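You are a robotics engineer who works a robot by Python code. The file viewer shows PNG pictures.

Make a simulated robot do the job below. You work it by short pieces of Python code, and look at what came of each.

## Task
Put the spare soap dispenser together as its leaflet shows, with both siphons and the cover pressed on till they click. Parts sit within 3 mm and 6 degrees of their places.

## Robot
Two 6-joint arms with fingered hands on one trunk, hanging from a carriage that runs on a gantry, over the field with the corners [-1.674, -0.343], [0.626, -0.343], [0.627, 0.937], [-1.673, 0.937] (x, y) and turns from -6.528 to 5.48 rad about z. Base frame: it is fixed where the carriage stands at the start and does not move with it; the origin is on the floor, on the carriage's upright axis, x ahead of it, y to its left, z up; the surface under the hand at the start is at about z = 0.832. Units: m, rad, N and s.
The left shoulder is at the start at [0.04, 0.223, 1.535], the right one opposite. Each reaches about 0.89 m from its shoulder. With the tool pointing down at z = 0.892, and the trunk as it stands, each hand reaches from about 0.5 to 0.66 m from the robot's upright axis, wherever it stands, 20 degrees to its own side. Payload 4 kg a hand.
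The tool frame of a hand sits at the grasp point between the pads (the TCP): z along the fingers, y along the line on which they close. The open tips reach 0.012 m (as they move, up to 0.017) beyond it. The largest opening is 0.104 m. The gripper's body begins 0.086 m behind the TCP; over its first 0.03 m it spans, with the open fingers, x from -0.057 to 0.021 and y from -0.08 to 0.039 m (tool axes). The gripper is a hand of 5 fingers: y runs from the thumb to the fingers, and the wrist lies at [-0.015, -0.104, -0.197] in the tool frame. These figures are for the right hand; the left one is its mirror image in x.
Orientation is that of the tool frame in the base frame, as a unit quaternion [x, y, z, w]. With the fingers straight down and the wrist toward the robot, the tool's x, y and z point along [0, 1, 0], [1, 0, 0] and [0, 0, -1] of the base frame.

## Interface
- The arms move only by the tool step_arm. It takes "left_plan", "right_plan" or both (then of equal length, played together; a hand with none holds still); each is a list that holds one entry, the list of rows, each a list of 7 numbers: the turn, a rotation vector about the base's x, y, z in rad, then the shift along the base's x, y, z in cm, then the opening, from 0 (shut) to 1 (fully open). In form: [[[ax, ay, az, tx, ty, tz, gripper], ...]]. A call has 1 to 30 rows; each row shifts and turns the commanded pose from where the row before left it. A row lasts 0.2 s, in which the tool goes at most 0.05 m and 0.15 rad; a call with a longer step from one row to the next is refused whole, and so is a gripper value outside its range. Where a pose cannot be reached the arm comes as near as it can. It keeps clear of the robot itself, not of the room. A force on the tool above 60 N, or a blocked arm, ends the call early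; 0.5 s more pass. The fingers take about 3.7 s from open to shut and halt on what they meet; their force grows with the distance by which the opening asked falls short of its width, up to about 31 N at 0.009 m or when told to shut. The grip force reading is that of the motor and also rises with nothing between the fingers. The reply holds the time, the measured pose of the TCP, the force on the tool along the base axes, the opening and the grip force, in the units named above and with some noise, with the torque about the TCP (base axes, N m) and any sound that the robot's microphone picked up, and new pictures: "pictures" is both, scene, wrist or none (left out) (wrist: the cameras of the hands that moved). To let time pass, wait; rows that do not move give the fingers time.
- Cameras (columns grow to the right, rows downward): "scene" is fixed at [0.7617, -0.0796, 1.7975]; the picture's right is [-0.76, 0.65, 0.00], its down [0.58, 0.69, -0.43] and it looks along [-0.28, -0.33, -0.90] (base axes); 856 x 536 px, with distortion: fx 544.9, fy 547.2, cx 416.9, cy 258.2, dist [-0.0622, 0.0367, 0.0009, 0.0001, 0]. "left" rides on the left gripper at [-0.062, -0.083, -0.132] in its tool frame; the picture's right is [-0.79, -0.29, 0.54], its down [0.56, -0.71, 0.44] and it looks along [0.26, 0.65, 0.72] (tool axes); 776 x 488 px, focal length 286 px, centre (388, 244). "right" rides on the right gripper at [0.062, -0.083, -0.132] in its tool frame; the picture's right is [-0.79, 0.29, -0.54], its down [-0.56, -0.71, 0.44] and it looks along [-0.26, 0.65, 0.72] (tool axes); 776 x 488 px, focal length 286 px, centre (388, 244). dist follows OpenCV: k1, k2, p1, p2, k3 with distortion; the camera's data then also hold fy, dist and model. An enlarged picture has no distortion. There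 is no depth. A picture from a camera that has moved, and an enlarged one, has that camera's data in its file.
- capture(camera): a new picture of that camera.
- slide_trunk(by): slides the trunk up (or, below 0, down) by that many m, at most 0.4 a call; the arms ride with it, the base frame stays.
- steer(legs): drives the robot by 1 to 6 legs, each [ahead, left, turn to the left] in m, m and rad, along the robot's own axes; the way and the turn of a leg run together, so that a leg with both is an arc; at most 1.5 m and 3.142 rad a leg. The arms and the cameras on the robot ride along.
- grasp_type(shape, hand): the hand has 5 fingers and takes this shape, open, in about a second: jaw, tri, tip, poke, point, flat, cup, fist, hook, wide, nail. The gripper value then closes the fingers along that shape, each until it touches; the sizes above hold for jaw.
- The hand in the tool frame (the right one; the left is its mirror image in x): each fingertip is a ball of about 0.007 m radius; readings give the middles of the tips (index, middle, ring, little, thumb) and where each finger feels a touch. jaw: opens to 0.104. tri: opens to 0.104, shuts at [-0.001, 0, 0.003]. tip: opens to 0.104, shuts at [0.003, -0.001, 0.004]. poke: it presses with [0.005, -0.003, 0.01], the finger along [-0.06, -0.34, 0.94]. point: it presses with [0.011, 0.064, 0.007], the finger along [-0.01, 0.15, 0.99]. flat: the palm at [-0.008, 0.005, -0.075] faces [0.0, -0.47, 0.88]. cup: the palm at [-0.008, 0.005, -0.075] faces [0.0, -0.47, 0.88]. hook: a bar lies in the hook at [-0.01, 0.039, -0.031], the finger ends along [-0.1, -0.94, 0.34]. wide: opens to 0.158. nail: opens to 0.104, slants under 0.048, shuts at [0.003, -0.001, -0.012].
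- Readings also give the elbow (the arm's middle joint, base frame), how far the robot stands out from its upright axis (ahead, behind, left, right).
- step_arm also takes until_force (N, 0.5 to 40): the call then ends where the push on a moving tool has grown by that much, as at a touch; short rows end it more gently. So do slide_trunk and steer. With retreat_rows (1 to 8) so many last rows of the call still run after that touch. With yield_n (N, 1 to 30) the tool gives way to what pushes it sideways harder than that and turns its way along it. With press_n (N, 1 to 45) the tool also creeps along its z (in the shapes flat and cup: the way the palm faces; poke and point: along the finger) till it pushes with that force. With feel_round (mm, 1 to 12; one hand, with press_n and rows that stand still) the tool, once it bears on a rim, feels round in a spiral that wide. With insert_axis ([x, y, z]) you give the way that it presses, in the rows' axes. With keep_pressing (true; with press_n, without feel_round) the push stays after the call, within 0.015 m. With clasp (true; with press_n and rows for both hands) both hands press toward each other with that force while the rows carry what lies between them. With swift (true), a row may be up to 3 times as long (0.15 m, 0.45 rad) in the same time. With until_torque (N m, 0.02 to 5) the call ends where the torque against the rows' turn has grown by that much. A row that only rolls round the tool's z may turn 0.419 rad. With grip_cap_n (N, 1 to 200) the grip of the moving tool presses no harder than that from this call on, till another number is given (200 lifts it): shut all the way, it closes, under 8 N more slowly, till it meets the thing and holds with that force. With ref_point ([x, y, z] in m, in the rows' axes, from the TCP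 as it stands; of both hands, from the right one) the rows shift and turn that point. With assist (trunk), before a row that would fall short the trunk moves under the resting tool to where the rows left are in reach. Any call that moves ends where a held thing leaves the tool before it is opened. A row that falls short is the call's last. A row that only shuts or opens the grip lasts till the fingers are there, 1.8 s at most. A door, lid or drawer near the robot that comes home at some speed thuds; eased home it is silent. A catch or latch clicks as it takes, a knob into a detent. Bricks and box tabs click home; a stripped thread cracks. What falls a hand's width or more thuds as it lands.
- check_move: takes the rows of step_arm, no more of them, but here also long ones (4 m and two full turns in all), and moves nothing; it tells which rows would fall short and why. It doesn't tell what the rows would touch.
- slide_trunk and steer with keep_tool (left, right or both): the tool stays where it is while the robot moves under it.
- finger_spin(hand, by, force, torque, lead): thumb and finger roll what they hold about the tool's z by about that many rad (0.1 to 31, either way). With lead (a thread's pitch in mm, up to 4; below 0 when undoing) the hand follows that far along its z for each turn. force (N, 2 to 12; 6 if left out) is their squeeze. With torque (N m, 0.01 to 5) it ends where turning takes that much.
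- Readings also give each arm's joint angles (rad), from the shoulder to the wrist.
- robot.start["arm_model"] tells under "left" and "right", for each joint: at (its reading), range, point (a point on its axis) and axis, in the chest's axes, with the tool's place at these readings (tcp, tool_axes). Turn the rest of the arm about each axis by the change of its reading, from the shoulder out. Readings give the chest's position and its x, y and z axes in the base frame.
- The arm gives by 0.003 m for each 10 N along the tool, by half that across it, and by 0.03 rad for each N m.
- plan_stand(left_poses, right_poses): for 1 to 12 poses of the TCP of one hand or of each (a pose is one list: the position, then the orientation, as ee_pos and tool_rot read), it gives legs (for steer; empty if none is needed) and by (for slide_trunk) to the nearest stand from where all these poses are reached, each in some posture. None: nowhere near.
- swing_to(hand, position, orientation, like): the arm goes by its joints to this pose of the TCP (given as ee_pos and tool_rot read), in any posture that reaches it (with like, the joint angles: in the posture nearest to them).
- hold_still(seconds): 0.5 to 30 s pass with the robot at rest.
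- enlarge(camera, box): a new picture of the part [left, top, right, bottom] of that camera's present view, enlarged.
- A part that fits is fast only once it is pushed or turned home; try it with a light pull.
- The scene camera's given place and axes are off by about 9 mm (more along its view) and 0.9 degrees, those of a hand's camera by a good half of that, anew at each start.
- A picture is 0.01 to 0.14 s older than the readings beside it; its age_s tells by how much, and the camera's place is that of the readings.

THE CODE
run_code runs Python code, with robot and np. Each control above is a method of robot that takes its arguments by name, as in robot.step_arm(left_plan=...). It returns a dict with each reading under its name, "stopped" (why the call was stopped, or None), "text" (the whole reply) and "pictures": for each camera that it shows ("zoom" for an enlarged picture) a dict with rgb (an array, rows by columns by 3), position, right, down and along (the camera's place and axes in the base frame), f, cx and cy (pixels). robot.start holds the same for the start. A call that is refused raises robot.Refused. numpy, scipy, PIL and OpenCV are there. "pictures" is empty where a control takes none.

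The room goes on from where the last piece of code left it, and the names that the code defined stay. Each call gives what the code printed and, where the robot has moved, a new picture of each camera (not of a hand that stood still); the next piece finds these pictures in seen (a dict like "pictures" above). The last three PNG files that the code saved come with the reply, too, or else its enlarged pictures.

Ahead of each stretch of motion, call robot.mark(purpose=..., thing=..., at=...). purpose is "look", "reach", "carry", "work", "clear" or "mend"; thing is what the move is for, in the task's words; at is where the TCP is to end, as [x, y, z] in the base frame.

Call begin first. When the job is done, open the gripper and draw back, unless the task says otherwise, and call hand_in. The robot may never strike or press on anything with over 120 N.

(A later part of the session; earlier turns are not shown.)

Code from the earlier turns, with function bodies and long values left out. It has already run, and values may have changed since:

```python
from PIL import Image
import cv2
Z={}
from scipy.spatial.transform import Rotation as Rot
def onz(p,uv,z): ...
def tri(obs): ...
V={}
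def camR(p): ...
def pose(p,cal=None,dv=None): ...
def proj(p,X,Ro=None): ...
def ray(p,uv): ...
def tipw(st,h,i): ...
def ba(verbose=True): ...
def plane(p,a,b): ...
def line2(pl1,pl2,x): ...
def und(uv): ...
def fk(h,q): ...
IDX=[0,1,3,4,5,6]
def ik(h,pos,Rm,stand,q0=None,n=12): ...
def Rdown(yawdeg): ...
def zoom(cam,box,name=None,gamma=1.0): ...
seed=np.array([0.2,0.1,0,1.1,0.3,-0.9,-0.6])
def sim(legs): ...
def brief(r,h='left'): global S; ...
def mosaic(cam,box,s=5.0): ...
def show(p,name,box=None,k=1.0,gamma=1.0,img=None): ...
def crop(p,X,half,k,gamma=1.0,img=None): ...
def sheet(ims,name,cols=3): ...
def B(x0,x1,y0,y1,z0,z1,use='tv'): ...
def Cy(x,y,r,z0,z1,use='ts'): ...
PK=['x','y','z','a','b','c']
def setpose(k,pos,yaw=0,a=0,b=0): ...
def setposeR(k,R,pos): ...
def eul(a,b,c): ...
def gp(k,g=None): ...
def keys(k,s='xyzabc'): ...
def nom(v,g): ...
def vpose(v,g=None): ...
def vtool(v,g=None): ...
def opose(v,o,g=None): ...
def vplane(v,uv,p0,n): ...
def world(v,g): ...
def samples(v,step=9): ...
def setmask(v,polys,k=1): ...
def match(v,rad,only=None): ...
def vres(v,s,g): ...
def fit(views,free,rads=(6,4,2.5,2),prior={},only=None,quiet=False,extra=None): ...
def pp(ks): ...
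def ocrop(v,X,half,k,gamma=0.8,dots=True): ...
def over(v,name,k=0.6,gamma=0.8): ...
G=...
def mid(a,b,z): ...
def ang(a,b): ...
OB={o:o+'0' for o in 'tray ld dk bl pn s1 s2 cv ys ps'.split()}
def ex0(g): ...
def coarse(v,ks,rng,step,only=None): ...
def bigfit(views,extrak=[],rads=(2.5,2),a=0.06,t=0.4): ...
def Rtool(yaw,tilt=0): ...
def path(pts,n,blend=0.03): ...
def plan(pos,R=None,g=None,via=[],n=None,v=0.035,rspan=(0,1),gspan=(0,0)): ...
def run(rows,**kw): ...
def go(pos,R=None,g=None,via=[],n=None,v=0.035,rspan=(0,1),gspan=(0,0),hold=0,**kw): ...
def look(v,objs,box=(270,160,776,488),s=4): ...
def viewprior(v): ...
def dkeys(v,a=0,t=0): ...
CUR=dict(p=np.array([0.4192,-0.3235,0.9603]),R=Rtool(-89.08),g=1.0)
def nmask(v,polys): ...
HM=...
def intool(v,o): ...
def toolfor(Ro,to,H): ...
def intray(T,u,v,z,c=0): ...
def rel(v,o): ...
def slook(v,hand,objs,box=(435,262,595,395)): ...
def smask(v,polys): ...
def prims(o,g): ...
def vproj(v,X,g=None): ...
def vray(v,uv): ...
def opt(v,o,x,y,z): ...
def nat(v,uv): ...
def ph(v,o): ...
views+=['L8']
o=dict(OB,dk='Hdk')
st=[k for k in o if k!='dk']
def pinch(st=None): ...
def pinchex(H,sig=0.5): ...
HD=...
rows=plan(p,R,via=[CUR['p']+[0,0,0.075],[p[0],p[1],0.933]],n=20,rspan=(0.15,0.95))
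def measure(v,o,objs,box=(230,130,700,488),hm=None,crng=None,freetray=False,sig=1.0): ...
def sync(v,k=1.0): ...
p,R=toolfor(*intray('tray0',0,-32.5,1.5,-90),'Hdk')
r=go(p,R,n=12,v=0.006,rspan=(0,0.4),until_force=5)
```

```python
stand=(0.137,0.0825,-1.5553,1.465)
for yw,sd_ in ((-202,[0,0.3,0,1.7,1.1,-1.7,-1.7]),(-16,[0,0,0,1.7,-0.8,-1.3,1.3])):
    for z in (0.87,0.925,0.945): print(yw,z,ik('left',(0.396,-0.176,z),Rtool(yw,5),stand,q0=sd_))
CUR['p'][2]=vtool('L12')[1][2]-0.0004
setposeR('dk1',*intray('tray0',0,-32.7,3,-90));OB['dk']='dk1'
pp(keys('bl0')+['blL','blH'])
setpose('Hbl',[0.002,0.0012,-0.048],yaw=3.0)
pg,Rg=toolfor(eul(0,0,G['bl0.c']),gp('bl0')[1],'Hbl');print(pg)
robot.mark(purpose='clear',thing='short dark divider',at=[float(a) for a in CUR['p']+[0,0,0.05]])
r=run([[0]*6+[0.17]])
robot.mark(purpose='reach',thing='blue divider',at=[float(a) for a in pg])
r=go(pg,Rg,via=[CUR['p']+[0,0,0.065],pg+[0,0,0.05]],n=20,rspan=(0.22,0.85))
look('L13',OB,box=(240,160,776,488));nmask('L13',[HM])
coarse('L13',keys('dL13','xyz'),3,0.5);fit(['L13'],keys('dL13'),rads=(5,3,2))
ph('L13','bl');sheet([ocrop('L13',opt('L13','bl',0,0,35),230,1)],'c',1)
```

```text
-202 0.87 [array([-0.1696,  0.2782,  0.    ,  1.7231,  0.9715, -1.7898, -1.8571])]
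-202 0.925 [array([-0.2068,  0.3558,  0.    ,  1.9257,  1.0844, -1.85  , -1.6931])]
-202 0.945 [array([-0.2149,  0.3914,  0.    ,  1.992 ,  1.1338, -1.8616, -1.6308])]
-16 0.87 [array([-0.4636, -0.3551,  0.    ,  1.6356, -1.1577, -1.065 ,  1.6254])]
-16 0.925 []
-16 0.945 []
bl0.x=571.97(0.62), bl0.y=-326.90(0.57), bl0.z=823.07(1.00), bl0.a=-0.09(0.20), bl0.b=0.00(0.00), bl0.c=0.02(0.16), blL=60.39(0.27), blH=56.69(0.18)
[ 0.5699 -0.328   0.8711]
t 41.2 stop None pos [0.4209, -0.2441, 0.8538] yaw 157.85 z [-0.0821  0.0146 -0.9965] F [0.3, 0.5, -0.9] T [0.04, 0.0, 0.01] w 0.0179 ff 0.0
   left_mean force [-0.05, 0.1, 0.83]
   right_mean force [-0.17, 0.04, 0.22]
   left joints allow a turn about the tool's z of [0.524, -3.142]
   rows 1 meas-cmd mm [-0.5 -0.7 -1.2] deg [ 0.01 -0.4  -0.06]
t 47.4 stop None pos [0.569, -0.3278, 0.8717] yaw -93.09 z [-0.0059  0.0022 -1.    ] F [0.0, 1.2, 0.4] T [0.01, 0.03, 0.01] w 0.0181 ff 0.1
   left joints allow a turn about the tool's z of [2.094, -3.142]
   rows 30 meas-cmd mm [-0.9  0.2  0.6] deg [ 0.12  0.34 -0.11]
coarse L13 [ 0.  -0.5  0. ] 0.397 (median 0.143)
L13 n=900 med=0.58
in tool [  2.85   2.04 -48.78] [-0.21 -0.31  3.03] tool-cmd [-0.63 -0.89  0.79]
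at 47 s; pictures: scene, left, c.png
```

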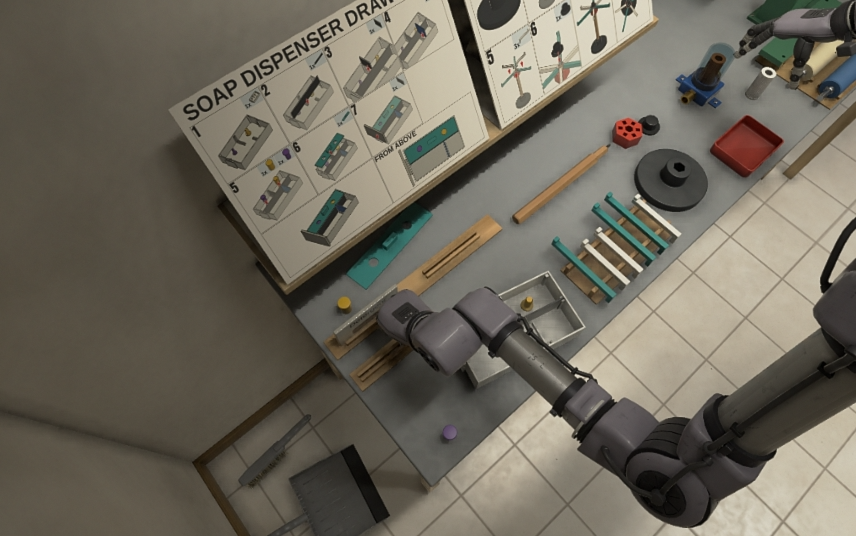

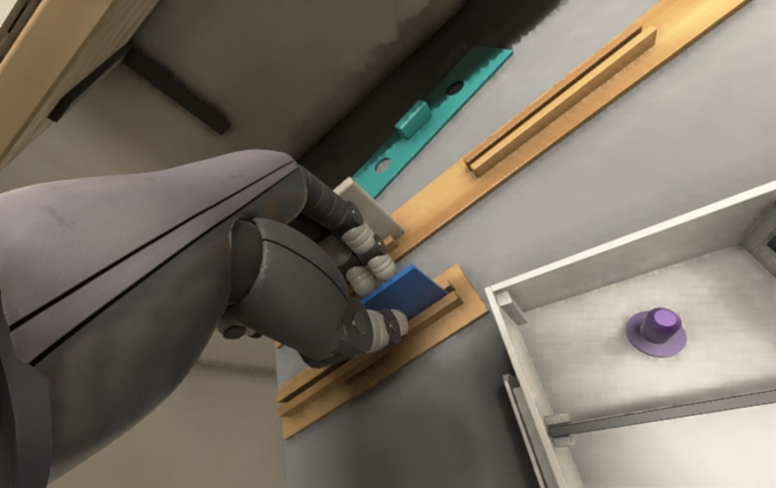

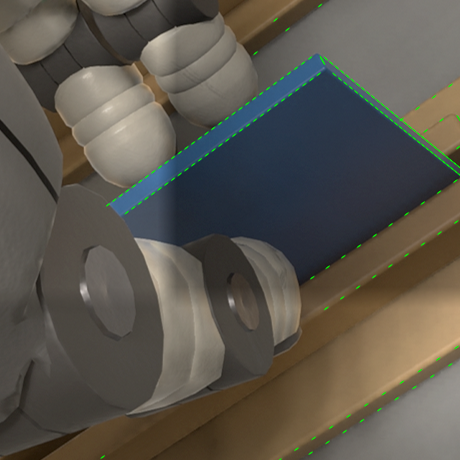

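```python
sync('L13',0.7);views+=['L13']
r=run([[0]*6+[0.0]],grip_cap_n=18);print(r['left_fingertips'])
setposeR('Hbl',*intool('L13','bl'));o=dict(OB,bl='Hbl')
assert sum(t is not None for t in r['left_touch'])==3
G['Hbl.a']=2.;G['Hbl.c']=4.
p,R=toolfor(*intray('tray0',-40,28.5,57,-90),'Hbl')
rows=plan(p,R,via=[CUR['p']+[0,0,0.07],[p[0],p[1],0.942]],n=18,rspan=(0.15,0.97));ck=robot.check_move(left_plan=[rows])['text'];print(len(rows),ck[:60])
assert ck.startswith('every row')
robot.mark(purpose='carry',thing='blue divider',at=[float(p[0]),float(p[1]),0.869])
r=run(rows);print(r['left_fingertips'],r['left_joint angles'])
measure('L14','bl',o,crng=('yzac',[5,2,6,6],[0.5,1,1,1]),sig=3);print(pinch())
```

```text
t 49.1 stop None pos [0.569, -0.3277, 0.8716] yaw -93.09 z [-0.0059  0.0022 -1.    ] F [0.9, 0.3, 0.1] T [0.05, 0.02, -0.01] w 0.0 ff 18.2
   left_mean force [0.11, 0.15, 0.16]
   left_touch [[-0.0054, 0.0022, 0.003], [0.01, 0.0006, 0.0039], None, None, [0.0013, -0.0009, 0.003]]
   right_mean force [-0.07, 0.14, -0.12]
   left joints allow a turn about the tool's z of [2.094, -3.142]
   rows 1 meas-cmd mm [-0.5  0.9 -0. ] deg [ 0.04  0.12 -0.09]
[[-0.0064, 0.0068, 0.0035], [0.0106, 0.0049, 0.0042], [0.0258, -0.0069, -0.0611], [0.0415, -0.0089, -0.0659], [0.0004, -0.006, 0.0023]]
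22 every row is in reach
left fingertips at the last pose, as n
t 53.8 stop None pos [0.395, -0.1732, 0.924] yaw 162.34 z [-0.0371  0.0101 -0.9993] F [-0.5, 0.1, 0.5] T [0.02, 0.01, -0.04] w 0.0 ff 18.1
   left_touch [[-0.006, 0.0024, 0.0026], [0.009, 0.0001, 0.0041], None, None, [-0.0003, -0.0008, 0.004]]
   left joints allow a turn about the tool's z of [0.175, -2.094]
   rows 22 meas-cmd mm [-1.1  0.3 -0. ] deg [-0.2   0.26  0.14]
[[-0.0066, 0.0069, 0.0024], [0.0106, 0.0049, 0.0042], [0.0276, -0.0044, -0.0666], [0.0433, -0.0071, -0.0707], [0.0004, -0.006, 0.0023]] [-0.25, 0.346, 0.0, 1.974, 1.028, -1.791, -1.635]
coarse L14 [ 0.5 -0.5 -0.5] 0.456 (median 0.158)
coarse L14 [1. 0. 2. 4.] 0.501 (median 0.105)
L14 n=908 med=0.41
Hbl.x=2.35(0.13), Hbl.y=3.53(0.15), Hbl.z=-48.07(0.34), Hbl.a=4.27(0.11), Hbl.b=-0.11(0.11), Hbl.c=7.68(0.18)
rel [-39.0509  28.4371  57.286 ] [  2.1413   0.0284 -86.2135] tool-cmd [-0.52 -0.07 -0.38]
[ 0.0002 -0.0001 -0.0027]
at 54 s; pictures: scene, left, c.png
```

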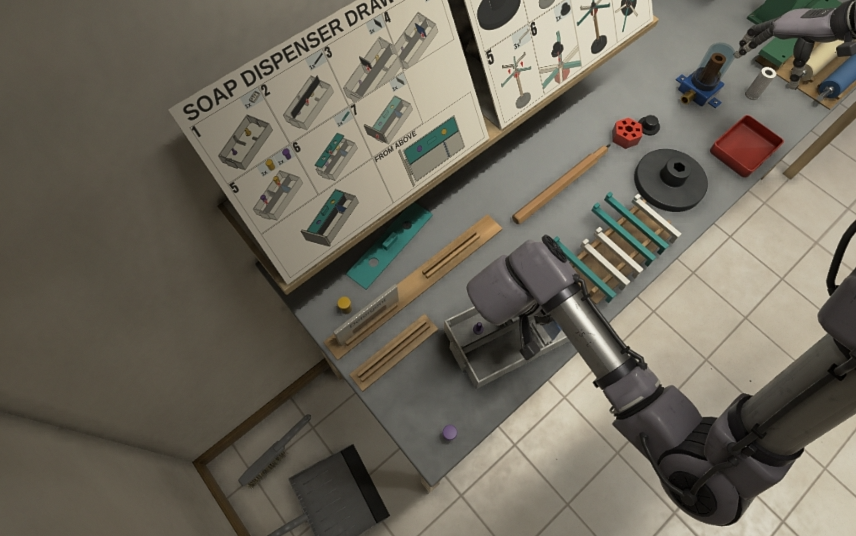

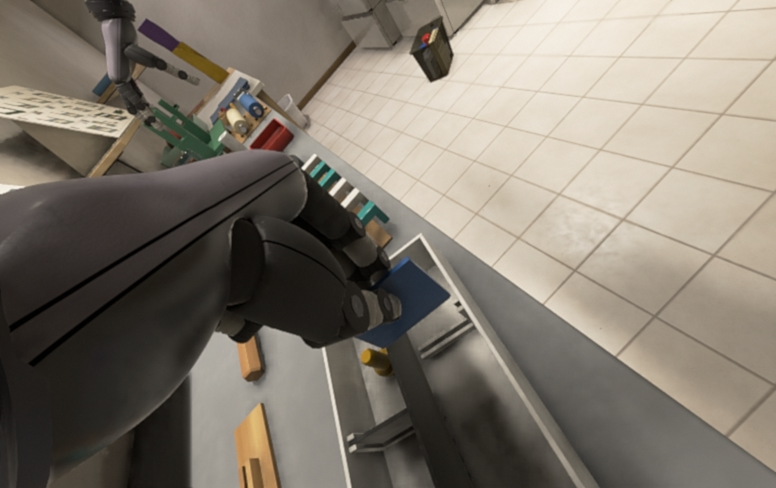

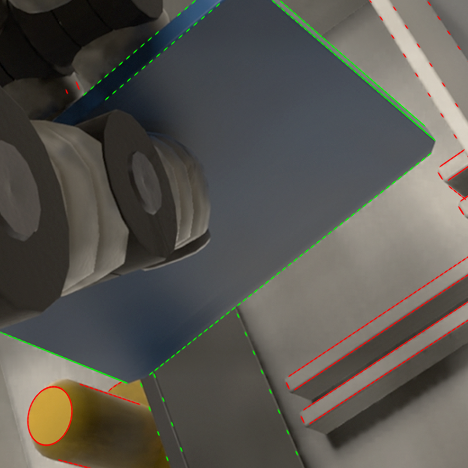

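```python
sync('L14',0.7)
p,R=toolfor(*intray('tray0',-40.05,28.5,47.5,-90),'Hbl')
rows=plan(p,R,via=[p+[0,0,0.005]],n=5,rspan=(0,0.7));ck=robot.check_move(left_plan=[rows])['text'];assert ck.startswith('every row'),ck
r=run(rows,until_force=4)
measure('L15','bl',o)
```

```text
t 55.1 stop None pos [0.397, -0.1731, 0.9135] yaw 158.44 z [-0.0728  0.0182 -0.9972] F [-0.2, -0.5, 0.3] T [-0.03, 0.02, -0.02] w 0.0 ff 17.4
   left_touch [[-0.0075, 0.003, 0.0029], [0.0088, -0.0006, 0.0041], None, None, [-0.0002, -0.0013, 0.0028]]
   left joints allow a turn about the tool's z of [0.175, -2.269]
   rows 5 meas-cmd mm [ 0.4  0.6 -0.4] deg [-0.09  0.05 -0.06]
coarse L15 [ 1.   0.  -0.5] 0.454 (median 0.148)
L15 n=874 med=0.43
Hbl.x=2.34(0.12), Hbl.y=3.55(0.14), Hbl.z=-48.01(0.30), Hbl.a=4.25(0.10), Hbl.b=-0.12(0.11), Hbl.c=7.63(0.16)
rel [-38.9631  28.6988  46.9555] [  0.0753  -0.0696 -90.0971] tool-cmd [ 1.   -0.   -0.61]
at 55 s; pictures: scene, left, c.png
```

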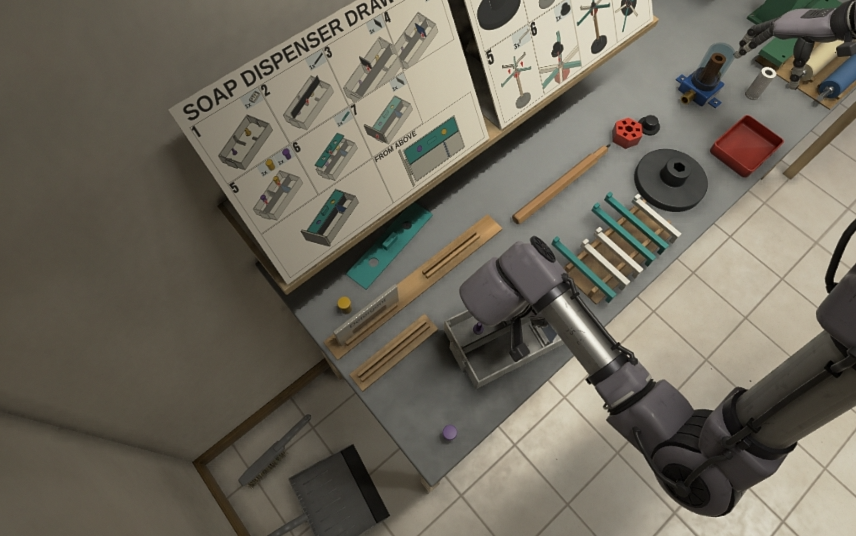

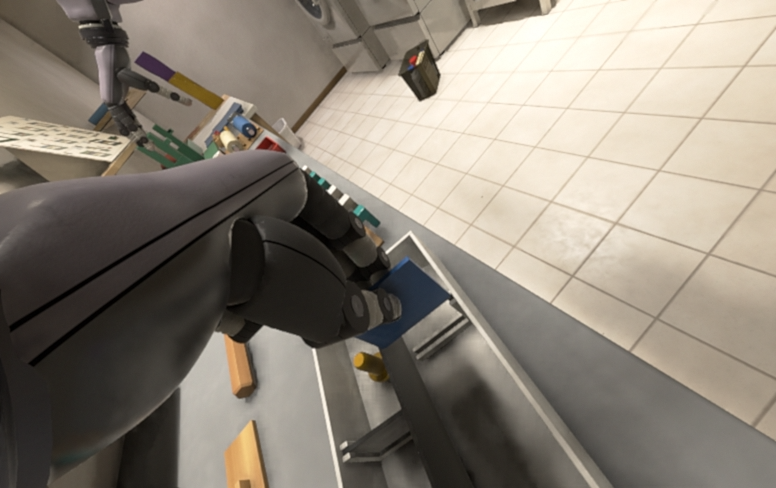

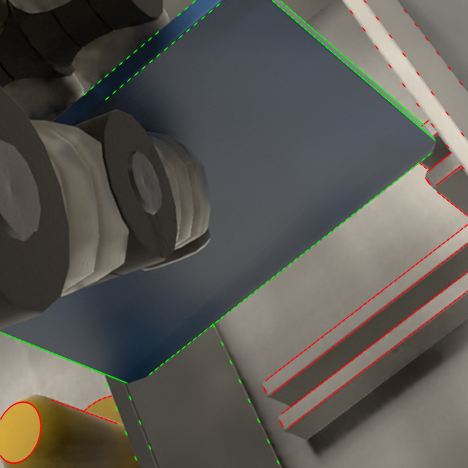

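```python
sync('L15',1.0)
p,R=toolfor(*intray('tray0',-40.05,28.5,1.5,-90),'Hbl')
r=go(p,R,via=[[p[0],p[1],CUR['p'][2]-0.001]],n=13,v=0.006,rspan=(0,0.3),until_force=5)
measure('L16','bl',o,sig=0.3)
```

```text
t 57.9 stop None pos [0.3955, -0.1736, 0.8689] yaw 158.44 z [-0.0728  0.0182 -0.9972] F [0.2, 1.0, 4.1] T [-0.01, 0.01, 0.0] w 0.0 ff 18.4
   left_touch [[-0.0065, 0.0028, 0.0029], [0.0088, -0.0002, 0.0033], None, None, [0.0007, -0.0012, 0.003]]
   left joints allow a turn about the tool's z of [0.349, -2.269]
   rows 13 meas-cmd mm [-1.   0.1  1.1] deg [-0.1   0.08 -0.11]
coarse L16 [ 1.   0.5 -1. ] 0.413 (median 0.122)
L16 n=677 med=0.59
Hbl.x=2.39(0.18), Hbl.y=3.55(0.18), Hbl.z=-47.92(0.24), Hbl.a=4.38(0.23), Hbl.b=-0.20(0.17), Hbl.c=7.75(0.20)
rel [-40.4774  28.4813   2.8221] [  0.1601  -0.1538 -89.9741] tool-cmd [-0.41  0.21  1.23]
at 58 s; pictures: scene, left, c.png
```

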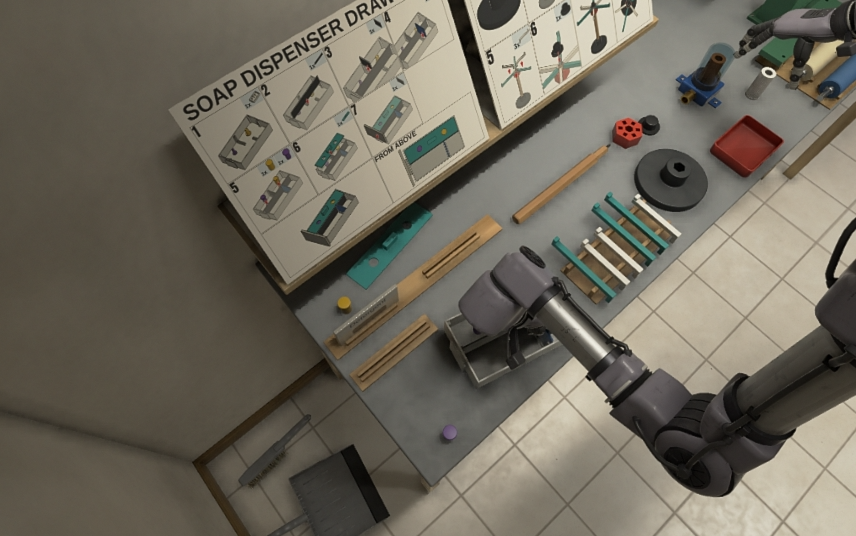

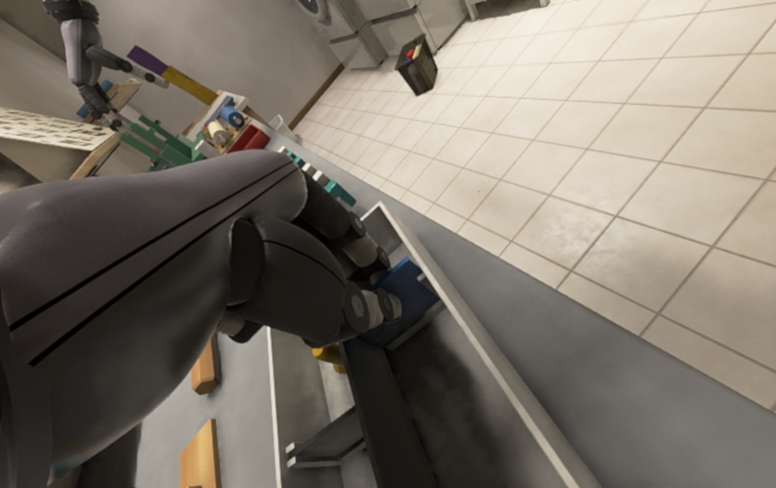

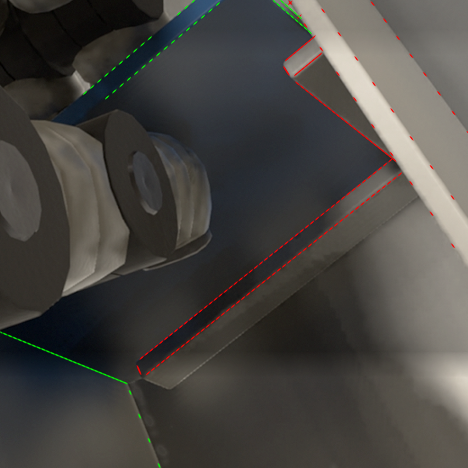

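```python
Rt,pt=vtool('L16')
def tp(uv,x): return np.round((vplane('L16',nat('L16',uv),pt+Rt[:,0]*x,Rt[:,0])-pt)@Rt*1e3,1)
print('thumb IP closed/18/open',tp((387,305),-0.009),tp((392,324),-0.009),tp((412,382),-0.009))
print('thumb MCP',tp((357,302),-0.012),tp((358,330),-0.012),tp((364,336),-0.012))
print('index DIP',tp((384,264),-0.015),tp((381,243),-0.016),tp((369,211),-0.019))
print('index PIP',tp((359,229),-0.017),tp((357,213),-0.018),tp((349,196),-0.021))
print('right thumb ref',S['right_fingertips'])
zoom('left',[60,0,200,130],'rh',0.7)
zoom('scene',[440,220,620,380],'lh',0.7)
```

```text
thumb IP closed/18/open [ -9.  -16.4 -14.4] [ -9.  -27.3 -16. ] [ -9.  -53.4 -15.6]
thumb MCP [-12.  -27.1 -45.6] [-12.  -40.  -49.7] [-12.  -41.6 -46.9]
index DIP [-15.    5.9 -14.1] [-16.   23.8  -9.6] [-19.   44.8 -16.5]
index PIP [-17.   18.2 -33.9] [-18.   31.5 -31.9] [-21.   35.5 -41. ]
right thumb ref [[0.0106, 0.0577, 0.0027], [-0.0101, 0.0592, 0.0042], [-0.031, 0.0587, -0.0003], [-0.0548, 0.0549, -0.0182], [-0.0001, -0.0587, 0.0021]]
at 58 s; pictures: rh.png, lh.png
```

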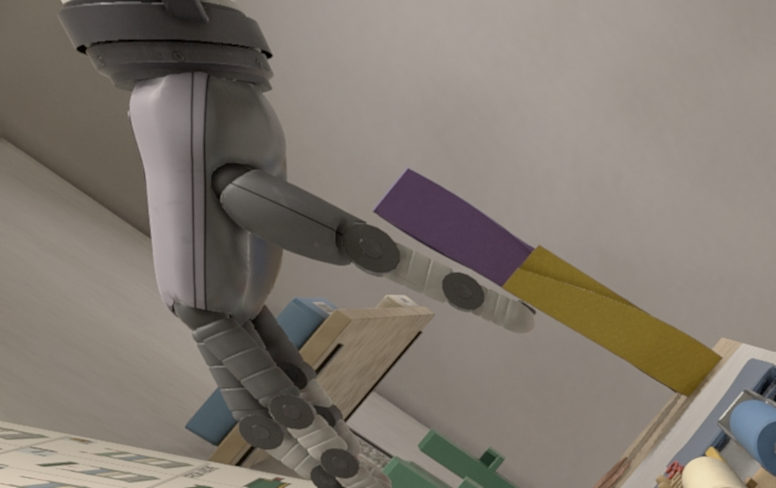

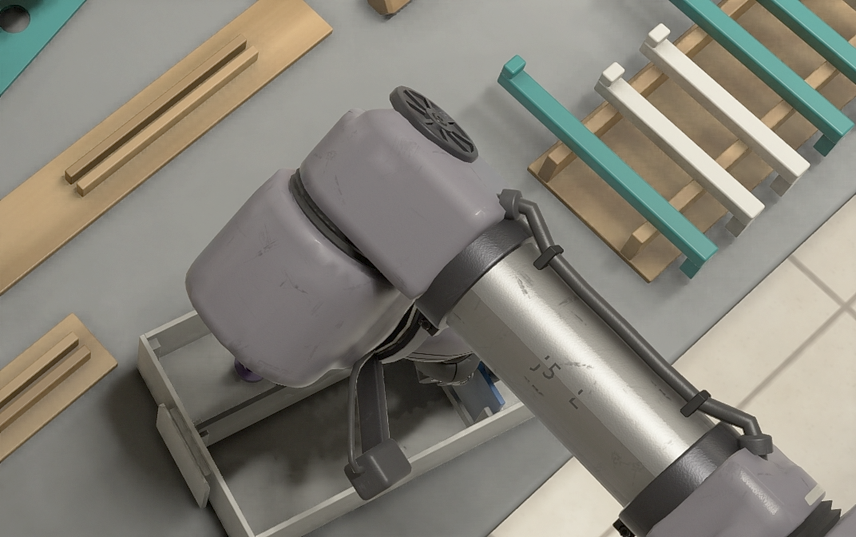

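```python
def cylpts(c,ax,s0,s1,r):
    ax=ax/np.linalg.norm(ax);a=np.cross(ax,[0.3,0.5,0.81]);a/=np.linalg.norm(a);b=np.cross(ax,a)
    return np.array([np.r_[c+ax*s+r*(a*np.cos(t)+b*np.sin(t)),0] for s in np.linspace(s0,s1,max(2,int(abs(s1-s0)/0.008))) for t in np.arange(28)*np.pi/14])
def chain(P_):
    P_=np.array(P_,float)/1e3;return np.vstack([np.linspace(a,b,8) for a,b in zip(P_,P_[1:])])
def handpts(w):
    w*=1e3;I=lambda *a:np.interp(w,[0,18,40,104],a)
    return dict(thumb=chain([[0,-7-w/2,3,8],[0,I(-16.4,-27.3,-36,-53),-15,10],[0,I(-27,-40,-45,-42),-47,13],[0,-35,-100,18]]),
      fing=np.vstack([chain([[x,7+w/2,4,8],[x,I(8,24,33,45),-12,9],[x*1.1,I(18,31.5,37,36),-34,10],[x*1.1,20,-85,12]]) for x in(-8.5,10.5)]),
      curl=np.vstack([chain([[31,20,-85,11],[30,20,-38,10],[28,-8,-42,9],[26,-7,-58,8]]),chain([[50,16,-90,10],[47,16,-45,10],[44,-10,-49,9],[42,-10,-63,8]])]),
      palm=np.vstack([chain([[x,22,-90,16],[x,-45,-130,20]]) for x in(-8,15,42)]),cam=chain([[-66,-93,-143,24],[-25,-75,-155,12]]))
def armpts(p,R,w,q0=None):
    s=ik('left',p,R,stand,q0=S['left_joint angles'] if q0 is None else q0) or ik('left',p,R,stand,q0=seed)
    if not s: return None,None
    pts=fk('left',s[0])[2]@eul(0,0,np.degrees(stand[2])).T+[stand[0],stand[1],stand[3]]
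    D={k:np.c_[a[:,:3]@R.T+p,a[:,3]] for k,a in handpts(w).items()}
    q2=s[0].copy();q2[5]+=1e-3;ax5=eul(0,0,np.degrees(stand[2]))@Rot.from_matrix(fk('left',q2)[1]@fk('left',s[0])[1].T).as_rotvec();ax5/=np.linalg.norm(ax5)
    if ax5@(pts[4]-pts[5])<0: ax5=-ax5
    D['w6']=cylpts(pts[5],pts[6]-pts[5],-0.048,0.08,0.042);c5=pts[5]+ax5*0.0626
    D['w5']=cylpts(pts[5],ax5,0.03,0.11,0.04);D['fore']=cylpts(c5,pts[4]-c5,0,0.2,0.04)
    return D,s[0]
def boxd(Q,c,R,h):
    a=np.abs((Q[:,:3]-c)@R)-h;return (np.linalg.norm(np.maximum(a,0),axis=1)+np.minimum(a.max(1),0)-Q[:,3]).min()
OBST=dict(shelf=(np.array([0.3,-0.552,1.029]),np.eye(3),np.array([0.415,0.1,0.011])),leaf=(np.array([0.3,-0.5298-0.0433,1.171-0.025]),eul(30,0,0),np.array([0.407,0.05,0.15])),
  panel=(np.array([0.617,-0.405,0.858]),np.eye(3),np.array([0.07,0.009,0.0355])))
def clear(p,R,w,obst=None):
    D,q=armpts(np.array(p),R,w)
    if D is None: return 'no ik'
    return ' '.join('%s %.0f(%s)'%(n,*min((boxd(Q,*b)*1e3,k) for k,Q in D.items())) for n,b in (obst or OBST).items())+' q '+str(np.round(q[IDX],2))
D,q=armpts(pt,Rt,0.0);im=(255*(Z['lh']['rgb']/255.)**0.7).astype(np.uint8).copy();V['tmp']=Z['lh']
for k in('w6','w5','cam'):
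    for uv in vproj('tmp',D[k][:,:3]): cv2.circle(im,tuple(uv.astype(int)),1,(255,0,0) if k=='w6' else (0,255,0),-1)
Image.fromarray(im[50:520,130:600]).save('c.png')
def Rt3(yaw,tilt=0,roll=0): return Rdown(yaw)@eul(0,roll,0)@eul(-tilt,0,0)
ysp=gp('ys0')[1];print(ysp,Rt3(-180,0,20)@[0.015,-0.104,-0.197])
for yw,tl,rl in [(-180,0,0),(-180,0,15),(-180,0,25),(-180,0,35),(-165,0,10),(-165,0,20),(-150,0,0),(-150,0,10),(-135,0,0),(-120,0,0),(-90,0,0),(-90,-10,0),(-45,0,0),(-30,0,0),(-15,0,-10),(0,0,-20)]:
    print(yw,tl,rl,clear(ysp+[0,0,0.03],Rt3(yw,tl,rl),0.034))
```

```text
[ 0.6341 -0.4524  0.8182] [0.104  0.0533 0.1902]
-180 0 0 no ik
-180 0 15 no ik
-180 0 25 no ik
-180 0 35 no ik
-165 0 10 no ik
-165 0 20 no ik
-150 0 0 no ik
-150 0 10 no ik
-135 0 0 no ik
-120 0 0 no ik
-90 0 0 shelf 25(w6) leaf 36(w5) panel -15(thumb) q [ 0.4   0.4   0.81  0.69 -0.66 -0.49]
-90 -10 0 shelf 2(w6) leaf 5(w5) panel -7(thumb) q [ 0.58  0.37  0.56  0.56 -0.76 -0.48]
-45 0 0 shelf 9(cam) leaf 30(cam) panel -5(curl) q [ 0.38  0.26  0.75 -0.29 -0.67  0.92]
-30 0 0 shelf 3(cam) leaf 15(cam) panel -8(curl) q [ 0.44  0.22  0.64 -0.47 -0.77  1.27]
-15 0 -10 shelf -6(cam) leaf 5(cam) panel -18(curl) q [ 0.41  0.22  0.68 -0.51 -0.79  1.61]
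0 0 -20 shelf -11(cam) leaf 2(cam) panel -18(curl) q [ 0.38  0.2   0.67 -0.64 -0.8   2.03]
at 58 s; pictures: c.png
```

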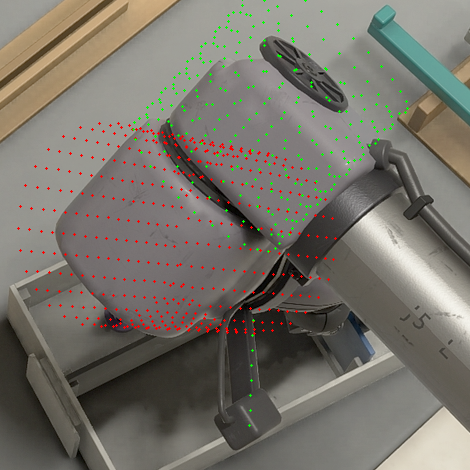

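```python
stand_now=stand
for stand in [(0.22,0.05,-1.5553,1.465),(0.24,0.04,-1.5553,1.465)]:
    print(stand)
    for yw,tl,rl in [(-180,0,15),(-180,0,20),(-170,0,10),(-170,0,15),(-160,0,5),(-160,0,10),(-160,5,10),(-150,0,0),(-150,0,5),(-140,0,0)]:
        print(' ',yw,tl,rl,clear(ysp+[0,0,0.0245],Rt3(yw,tl,rl),0.034))
    for n,p_,y_,t_,r_ in [('ysp',(0.368,-0.2335,0.92),-194,0,10),('ps',(0.638,-0.152,0.843),-194,0,0),('psp',(0.47,-0.259,0.92),-194,0,0),('cv',(0.48,-0.5045,0.835),-79,5,0),('cvp',(0.42,-0.245,0.9),-108,5,0),('cvp',(0.33,-0.22,0.88),-108,0,0),('pn',(0.616,-0.402,0.888),-94,0,0),('pnp',(0.545,-0.243,0.95),-200,5,0)]:
        print(' ',n,clear(p_,Rt3(y_,t_,r_),0.024) if y_<-150 else ik('left',p_,Rt3(y_,t_,r_),stand,q0=seed))
stand=stand_now
```

```text
(0.22, 0.05, -1.5553, 1.465)
  -180 0 15 no ik
  -180 0 20 shelf -1(w5) leaf -13(w5) panel -1(fing) q [ 0.62  0.41  0.46  1.14 -1.25 -2.4 ]
  -170 0 10 no ik
  -170 0 15 shelf 1(w6) leaf -2(w5) panel 4(thumb) q [ 0.52  0.41  0.66  1.11 -1.22 -2.1 ]
  -160 0 5 no ik
  -160 0 10 shelf 1(w6) leaf 1(w5) panel 2(thumb) q [ 0.49  0.4   0.72  1.08 -1.18 -1.86]
  -160 5 10 shelf -1(w5) leaf -11(w5) panel 0(thumb) q [ 0.62  0.42  0.44  1.2  -1.19 -2.07]
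  -150 0 0 no ik
  -150 0 5 shelf -1(w6) leaf 2(w5) panel -0(thumb) q [ 0.47  0.4   0.74  1.06 -1.14 -1.65]
  -140 0 0 shelf -1(w6) leaf 3(w5) panel -3(thumb) q [ 0.47  0.4   0.75  1.05 -1.1  -1.46]
  ysp shelf 170(palm) leaf 173(palm) panel 210(thumb) q [-0.27 -0.1   2.03  0.58 -1.77 -1.8 ]
  ps shelf 204(w5) leaf 206(w5) panel 188(palm) q [-0.33  0.68  1.55  1.31 -1.45 -1.99]
  psp shelf 122(palm) leaf 124(palm) panel 133(curl) q [-0.11  0.25  1.86  0.91 -1.82 -1.62]
  cv [array([ 0.2289, -0.0705,  0.    ,  0.998 , -0.3641, -0.5255,  0.4161])]
  cvp [array([-0.5507, -0.1453,  0.    ,  2.0608,  0.2302, -0.845 , -0.5436])]
  cvp []
  pn [array([-0.0639,  0.3448,  0.    ,  1.5632,  0.4151, -0.857 , -0.1162])]
  pnp shelf 133(w6) leaf 136(w6) panel 140(curl) q [-0.12  0.57  1.83  1.3  -1.79 -1.67]
(0.24, 0.04, -1.5553, 1.465)
  -180 0 15 shelf -7(w6) leaf -17(w5) panel 4(fing) q [ 0.53  0.38  0.66  1.07 -1.32 -2.21]
  -180 0 20 shelf 2(w5) leaf 2(w5) panel -1(fing) q [ 0.43  0.4   0.8   1.14 -1.28 -2.22]
  -170 0 10 shelf -9(w6) leaf -12(w5) panel 8(thumb) q [ 0.49  0.38  0.73  1.05 -1.28 -1.98]
  -170 0 15 shelf 1(w6) leaf 7(w5) panel 4(thumb) q [ 0.39  0.4   0.87  1.1  -1.23 -1.98]
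  -160 0 5 shelf -9(w6) leaf -10(w5) panel 6(thumb) q [ 0.48  0.38  0.75  1.03 -1.24 -1.77]
  -160 0 10 shelf 1(w6) leaf 9(w5) panel 2(thumb) q [ 0.37  0.39  0.91  1.06 -1.18 -1.76]
  -160 5 10 shelf 5(w5) leaf 5(w5) panel 0(thumb) q [ 0.42  0.41  0.79  1.19 -1.2  -1.88]
  -150 0 0 shelf -9(w6) leaf -10(w5) panel 4(thumb) q [ 0.47  0.38  0.76  1.03 -1.2  -1.58]
  -150 0 5 shelf -1(w6) leaf 9(w5) panel -0(thumb) q [ 0.37  0.38  0.92  1.03 -1.15 -1.55]
  -140 0 0 shelf -1(w6) leaf 10(w5) panel -3(thumb) q [ 0.36  0.38  0.93  1.02 -1.11 -1.35]
  ysp shelf 170(palm) leaf 173(palm) panel 210(thumb) q [-0.29 -0.18  2.04  0.5  -1.78 -1.84]
  ps shelf 208(w5) leaf 211(w5) panel 188(palm) q [-0.38  0.66  1.63  1.28 -1.43 -1.95]
  psp shelf 122(palm) leaf 124(palm) panel 133(curl) q [-0.13  0.19  1.9   0.85 -1.84 -1.61]
  cv [array([ 0.1934, -0.1085,  0.    ,  1.0362, -0.4235, -0.5347,  0.4455])]
  cvp [array([-0.5781, -0.2325,  0.    ,  2.0717,  0.1991, -0.8392, -0.6083])]
  cvp []
  pn [array([-0.1   ,  0.3027,  0.    ,  1.6158,  0.3583, -0.87  , -0.094 ])]
  pnp shelf 133(w6) leaf 136(w6) panel 140(curl) q [-0.16  0.54  1.89  1.27 -1.8  -1.64]
at 58 s; pictures: none, as the robot has not moved
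```

```python
def armpts(p,R,w,q0=None):
    s=ik('left',p,R,stand,q0=S['left_joint angles'] if q0 is None else q0) or ik('left',p,R,stand,q0=seed)
    if not s: return None,None
    pts=fk('left',s[0])[2]@eul(0,0,np.degrees(stand[2])).T+[stand[0],stand[1],stand[3]]
    D={k:np.c_[a[:,:3]@R.T+p,a[:,3]] for k,a in handpts(w).items()}
    q2=s[0].copy();q2[5]+=1e-3;ax5=eul(0,0,np.degrees(stand[2]))@Rot.from_matrix(fk('left',q2)[1]@fk('left',s[0])[1].T).as_rotvec();ax5/=np.linalg.norm(ax5)
    if ax5@(pts[4]-pts[5])<0: ax5=-ax5
    c5=pts[5]+ax5*0.0626
    D['w6']=np.vstack([cylpts(pts[5],pts[6]-pts[5],0.0,0.078,0.037),cylpts(pts[5],ax5,-0.033,0.027,0.04)])
    D['w5']=np.vstack([cylpts(pts[5],ax5,0.03,0.085,0.033),cylpts(pts[5],ax5,0.085,0.1,0.024),cylpts(c5,pts[4]-c5,-0.028,0.2,0.035)])
    return D,s[0]
ims=[];V['tmp']=Z['lh']
for v,hv in(('tmp','L16'),('S5','L5'),('S10','L10')):
    Rt,pt=vtool(hv);D,q=armpts(pt,Rt,0.0,V[hv]['S']['left_joint angles']);im=(255*(V[v]['rgb']/255.)**0.7).astype(np.uint8).copy()
    for k in('w6','w5','cam'):
        for uv in vproj(v,D[k][:,:3]): cv2.circle(im,tuple(uv.astype(int)),1 if v=='tmp' else 2,(255,0,0) if k=='w6' else (0,255,0),-1)
    ims.append(cv2.resize(im[40:520,130:610] if v=='tmp' else im[:780,200:980] if v=='S5' else im[:780,:780],(480,480),interpolation=cv2.INTER_AREA))
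ims[2]=ocrop('R0',(1810,600),200,1.2,0.6)
sheet(ims,'c',3)
for uv in [(1871,537),(1817,640)]: print(vplane('R0',uv,[0,-0.412,0],np.array([0,1.,0])))
pp(keys('pn0')+['pnL','pnT','pnH'])
```

```text
[ 0.6527 -0.412   0.869 ]
[ 0.5858 -0.412   0.8733]
pn0.x=617.44(0.77), pn0.y=-400.87(0.68), pn0.z=823.07(1.00), pn0.a=-0.01(0.10), pn0.b=0.00(0.00), pn0.c=0.14(0.13), pnL=138.51(0.33), pnT=7.43(0.09), pnH=70.64(0.23)
at 58 s; pictures: c.png
```

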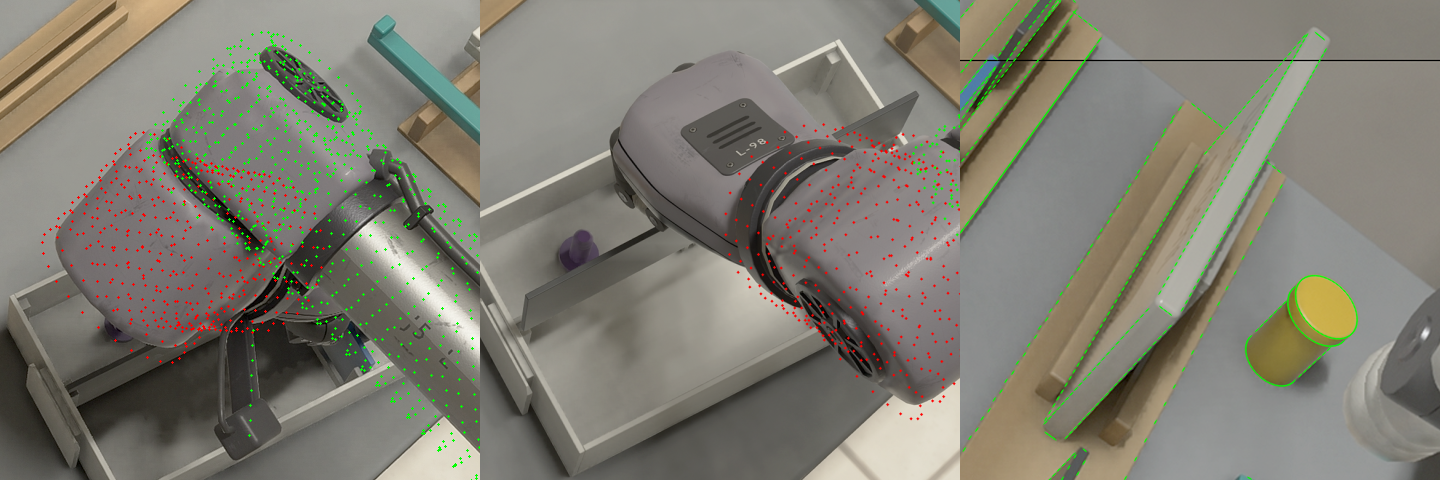

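```python
V['e1']=Z['e1'];V['e2']=Z['e2']
for k in PK: G['de2.'+k]=G['dR0.'+k]
def vtri(obs):
    A=np.zeros((3,3));b=np.zeros(3)
    for v,uv in obs:
        o_,d=vray(v,uv);M=np.eye(3)-np.outer(d,d);A+=M;b+=M@o_
    return np.linalg.solve(A,b)
print(vtri([('e1',(412,417)),('e2',(323,152))]),vtri([('e1',(417,436)),('e2',(287,187))]),vtri([('e1',(422,395)),('e2',(337,152))]))
OBST=dict(shelf=(np.array([0.3,-0.553,1.029]),np.eye(3),np.array([0.416,0.1,0.010])),leaf=(np.array([0.3,-0.5298-0.0433,1.171-0.025]),eul(30,0,0),np.array([0.408,0.05,0.15])),
  panel=(np.array([0.6174,-0.401,0.858]),np.eye(3),np.array([0.0695,0.004,0.0358])),claw=(np.array([0.6174,-0.409,0.848]),np.eye(3),np.array([0.035,0.004,0.025])))
stand=(0.25,0.03,-1.5553,1.465)
for yw,tl,rl in [(-180,0,20),(-180,0,25),(-170,0,15),(-170,0,20),(-170,10,12),(-170,20,5),(-160,0,10),(-160,0,15),(-160,10,5),(-160,10,10),(-160,20,0),(-150,0,5),(-150,0,10),(-150,10,0),(-150,15,0),(-140,0,0),(-140,5,0),(-130,0,0)]:
    print(' ',yw,tl,rl,clear(ysp+[0,0,0.0245],Rt3(yw,tl,rl),0.034))
stand=stand_now
```

```text
[ 0.7145 -0.4519  1.0379] [ 0.7166 -0.4523  1.0208] [ 0.7069 -0.4538  1.0439]
  -180 0 20 shelf 7(w5) leaf 8(w5) panel 7(fing) claw 7(fing) q [ 0.35  0.4   0.92  1.14 -1.28 -2.16]
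  -180 0 25 shelf 21(w5) leaf 23(w5) panel 1(fing) claw 4(fing) q [ 0.29  0.42  1.    1.2  -1.21 -2.21]
  -170 0 15 shelf 7(w6) leaf 11(w5) panel 12(thumb) claw 16(fing) q [ 0.32  0.39  0.98  1.09 -1.23 -1.93]
  -170 0 20 shelf 21(w6) leaf 27(w5) panel 6(thumb) claw 13(fing) q [ 0.25  0.4   1.07  1.13 -1.16 -1.96]
  -170 10 12 shelf -2(w5) leaf -2(w5) panel 12(thumb) claw 18(fing) q [ 0.61  0.42  0.42  1.25 -1.32 -2.26]
  -170 20 5 no ik
  -160 0 10 shelf 5(w6) leaf 12(w6) panel 10(thumb) claw 15(thumb) q [ 0.31  0.38  1.01  1.05 -1.19 -1.71]
  -160 0 15 shelf 18(w6) leaf 27(w6) panel 6(thumb) claw 12(thumb) q [ 0.24  0.39  1.11  1.06 -1.11 -1.73]
  -160 10 5 shelf -4(w5) leaf -1(w5) panel 11(thumb) claw 20(thumb) q [ 0.53  0.42  0.57  1.26 -1.28 -1.97]
  -160 10 10 shelf 5(w5) leaf 6(w5) panel 7(thumb) claw 18(thumb) q [ 0.4   0.43  0.78  1.31 -1.23 -1.94]
  -160 20 0 no ik
  -150 0 5 shelf 4(w6) leaf 12(w6) panel 9(thumb) claw 11(thumb) q [ 0.3   0.38  1.02  1.02 -1.15 -1.5 ]
  -150 0 10 shelf 15(w6) leaf 27(w6) panel 5(thumb) claw 8(thumb) q [ 0.23  0.38  1.12  1.01 -1.08 -1.5 ]
  -150 10 0 shelf -0(w5) leaf -2(w5) panel 8(thumb) claw 15(thumb) q [ 0.45  0.43  0.7   1.29 -1.22 -1.73]
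  -150 15 0 no ik
  -140 0 0 shelf 5(w6) leaf 13(w6) panel 6(thumb) claw 7(thumb) q [ 0.3   0.38  1.02  1.01 -1.11 -1.3 ]
  -140 5 0 shelf 16(w6) leaf 20(w5) panel 4(thumb) claw 7(thumb) q [ 0.29  0.41  0.99  1.15 -1.09 -1.39]
  -130 0 0 shelf 14(w6) leaf 27(w6) panel 1(thumb) claw 0(thumb) q [ 0.22  0.37  1.13  0.94 -1.01 -1.09]
at 58 s; pictures: none, as the robot has not moved
```

```python
def cmin(p,R,w,obst=None,q0=None):
    D,q=armpts(np.array(p),R,w,q0)
    if D is None: return -99
    return min(boxd(np.vstack(list(D.values())),*b) for b in (obst or OBST).values())*1e3
stand=(0.24,0.03,-1.5553,1.465);qs=[0.3,0.4,0,1,1.1,-1.2,-1.95]
for z in (0.8427,0.86,0.875,0.89,0.905,0.92,0.94):
    best=max((cmin([0.634,y,z],Rt3(-170,0,rl),0.034,q0=qs),y,rl) for y in ([-0.4524] if z<0.865 else np.arange(-0.456,-0.41,0.006)) for rl in np.arange(14,34,2))
    best2=max((cmin([0.634,y,z],Rt3(-170,0,17),0.034,q0=qs),y) for y in ([-0.4524] if z<0.865 else np.arange(-0.456,-0.40,0.003)))
    print(z,np.round(best,3),np.round(best2,3))
stand=stand_now
```

```text
0.8427 [ 9.942 -0.452 16.   ] [ 9.43  -0.452]
0.86 [ 9.898 -0.452 24.   ] [ 3.267 -0.452]
0.875 [14.973 -0.456 32.   ] [ 4.675 -0.435]
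0.89 [15.232 -0.444 32.   ] [ 4.554 -0.426]
0.905 [15.931 -0.432 32.   ] [ 4.852 -0.42 ]
0.92 [15.139 -0.42  32.   ] [11.89  -0.402]
0.94 [15.593 -0.414 32.   ] [11.528 -0.402]
at 58 s; pictures: none, as the robot has not moved
```

```python
from scipy.interpolate import PchipInterpolator
def wplan(wps,g=None,v=0.035,w=0.13,ramp=(2.0,2.5),gfrom=0):
    Ps=np.array([CUR['p']]+[np.array(a,float) for a,b in wps]);Rs=[CUR['R']]+[b for a,b in wps];Rm=Rs[len(Rs)//2]
    rv=np.array([Rot.from_matrix(R@Rm.T).as_rotvec() for R in Rs]);vv=np.broadcast_to(v,len(wps))
    dt=np.maximum(np.linalg.norm(np.diff(Ps,axis=0),axis=1)/vv,np.linalg.norm(np.diff(rv,axis=0),axis=1)/w)+1e-3;T=np.r_[0,np.cumsum(dt)]
    f=PchipInterpolator(T,np.c_[Ps,rv]);ts=np.linspace(0,T[-1],600);X=f(ts)
    ds=np.maximum(np.linalg.norm(np.diff(X[:,:3],axis=0),axis=1)/np.interp(ts[1:],(T[1:]+T[:-1])/2,vv),np.linalg.norm(np.diff(X[:,3:],axis=0),axis=1)/w);s=np.r_[0,np.cumsum(ds)]
    n=int(np.ceil(s[-1]+sum(ramp)/2));t=np.arange(n)+.5;sp_=np.minimum(1,np.minimum(t/ramp[0],(n-t)/ramp[1]));u=np.r_[0,np.cumsum(sp_)]/sp_.sum()*s[-1]
    Y=f(np.interp(u,s,ts));RR=[Rot.from_rotvec(y[3:]).as_matrix()@Rm for y in Y];g=CUR['g'] if g is None else g
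    rows=[[float(a) for a in list(Rot.from_matrix(RR[i+1]@RR[i].T).as_rotvec())+list((Y[i+1,:3]-Y[i,:3])*100)+[g if i>=gfrom else CUR['g']]] for i in range(n)]
    return rows,list(zip(Y[1:,:3],RR[1:]))
def ok(rows):
    ck=robot.check_move(left_plan=[rows])['text'];assert ck.startswith('every row'),ck
setposeR('bl1',*intray('tray0',-40.2,28.5,3,-90));OB['bl']='bl1'
robot.mark(purpose='clear',thing='blue divider',at=[float(a) for a in CUR['p']+[0,0,0.05]])
r=run([[0]*6+[0.17]])
r=go(CUR['p']+[0,0,0.052],g=0.335,n=4)
robot.mark(purpose='reach',thing='yellow siphon',at=[0.634,-0.4524,0.843])
c0=np.array(r['robot x, y, heading'])
r=robot.steer(legs=[[0.054,0.102,0.0]]);brief(r);print(r['robot x, y, heading'],r['chest position'],r['chest axes'],r['right_ee_pos'])
CUR['p']=np.array(r['left_ee_pos']);CUR['R']=Rot.from_quat(r['left_tool_rot']).as_matrix()
HO=[(0,185),(260,143),(300,158),(370,200),(398,250),(392,272),(370,287),(352,292),(375,315),(410,322),(422,348),(408,368),(372,372),(310,385),(280,352),(250,342),(220,345),(160,410),(55,480),(0,488)]
def locate(v,objs=None,hm=None,box=(230,130,720,488),rng=3):
    look(v,objs or OB,box=box);nmask(v,[hm or HO]);coarse(v,keys('d'+v,'xyz'),rng,0.5);fit([v],keys('d'+v),rads=(5,3,2));print('tool-cmd',np.round((vtool(v)[1]-CUR['p'])*1e3,2))
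locate('L17');over('L17','o1',0.3)
```

```text
t 59.8 stop None pos [0.3956, -0.1737, 0.869] yaw 158.45 z [-0.0667  0.0199 -0.9976] F [-1.0, -0.3, 0.2] T [0.01, 0.01, 0.01] w 0.0184 ff 0.0
   left_mean force [-0.24, -0.06, 0.53]
   right_mean force [-0.26, 0.05, 0.13]
   left joints allow a turn about the tool's z of [0.349, -2.269]
   rows 1 meas-cmd mm [-0.9 -0.   1.2] deg [ 0.   -0.27 -0.11]
t 61.1 stop None pos [0.3945, -0.1727, 0.9193] yaw 158.45 z [-0.0667  0.0199 -0.9976] F [-0.6, 0.2, 0.9] T [0.01, -0.04, 0.03] w 0.0352 ff 0.0
   left joints allow a turn about the tool's z of [0.175, -2.269]
   rows 4 meas-cmd mm [-2.   1.  -0.5] deg [ 0.   -0.27 -0.11]
t 62.5 stop None pos [0.4996, -0.2248, 0.9206] yaw 158.45 z [-0.0667  0.0199 -0.9976] F [0.2, 0.0, -0.4] T [-0.01, -0.02, -0.01] w 0.035 ff 0.2
[0.2386, 0.0301, -1.556] [0.2403, 0.0294, 1.4649] [[0.0155, -0.9999, 0.0], [0.9999, 0.0155, 0.0001], [-0.0001, 0.0, 1.0]] [-0.1655, -0.2942, 1.0141]
coarse L17 [1. 0. 0.] 0.486 (median 0.197)
L17 n=815 med=0.51
tool-cmd [-0.23 -0.41 -0.49]
at 63 s; pictures: scene, right, left, o1.png
```

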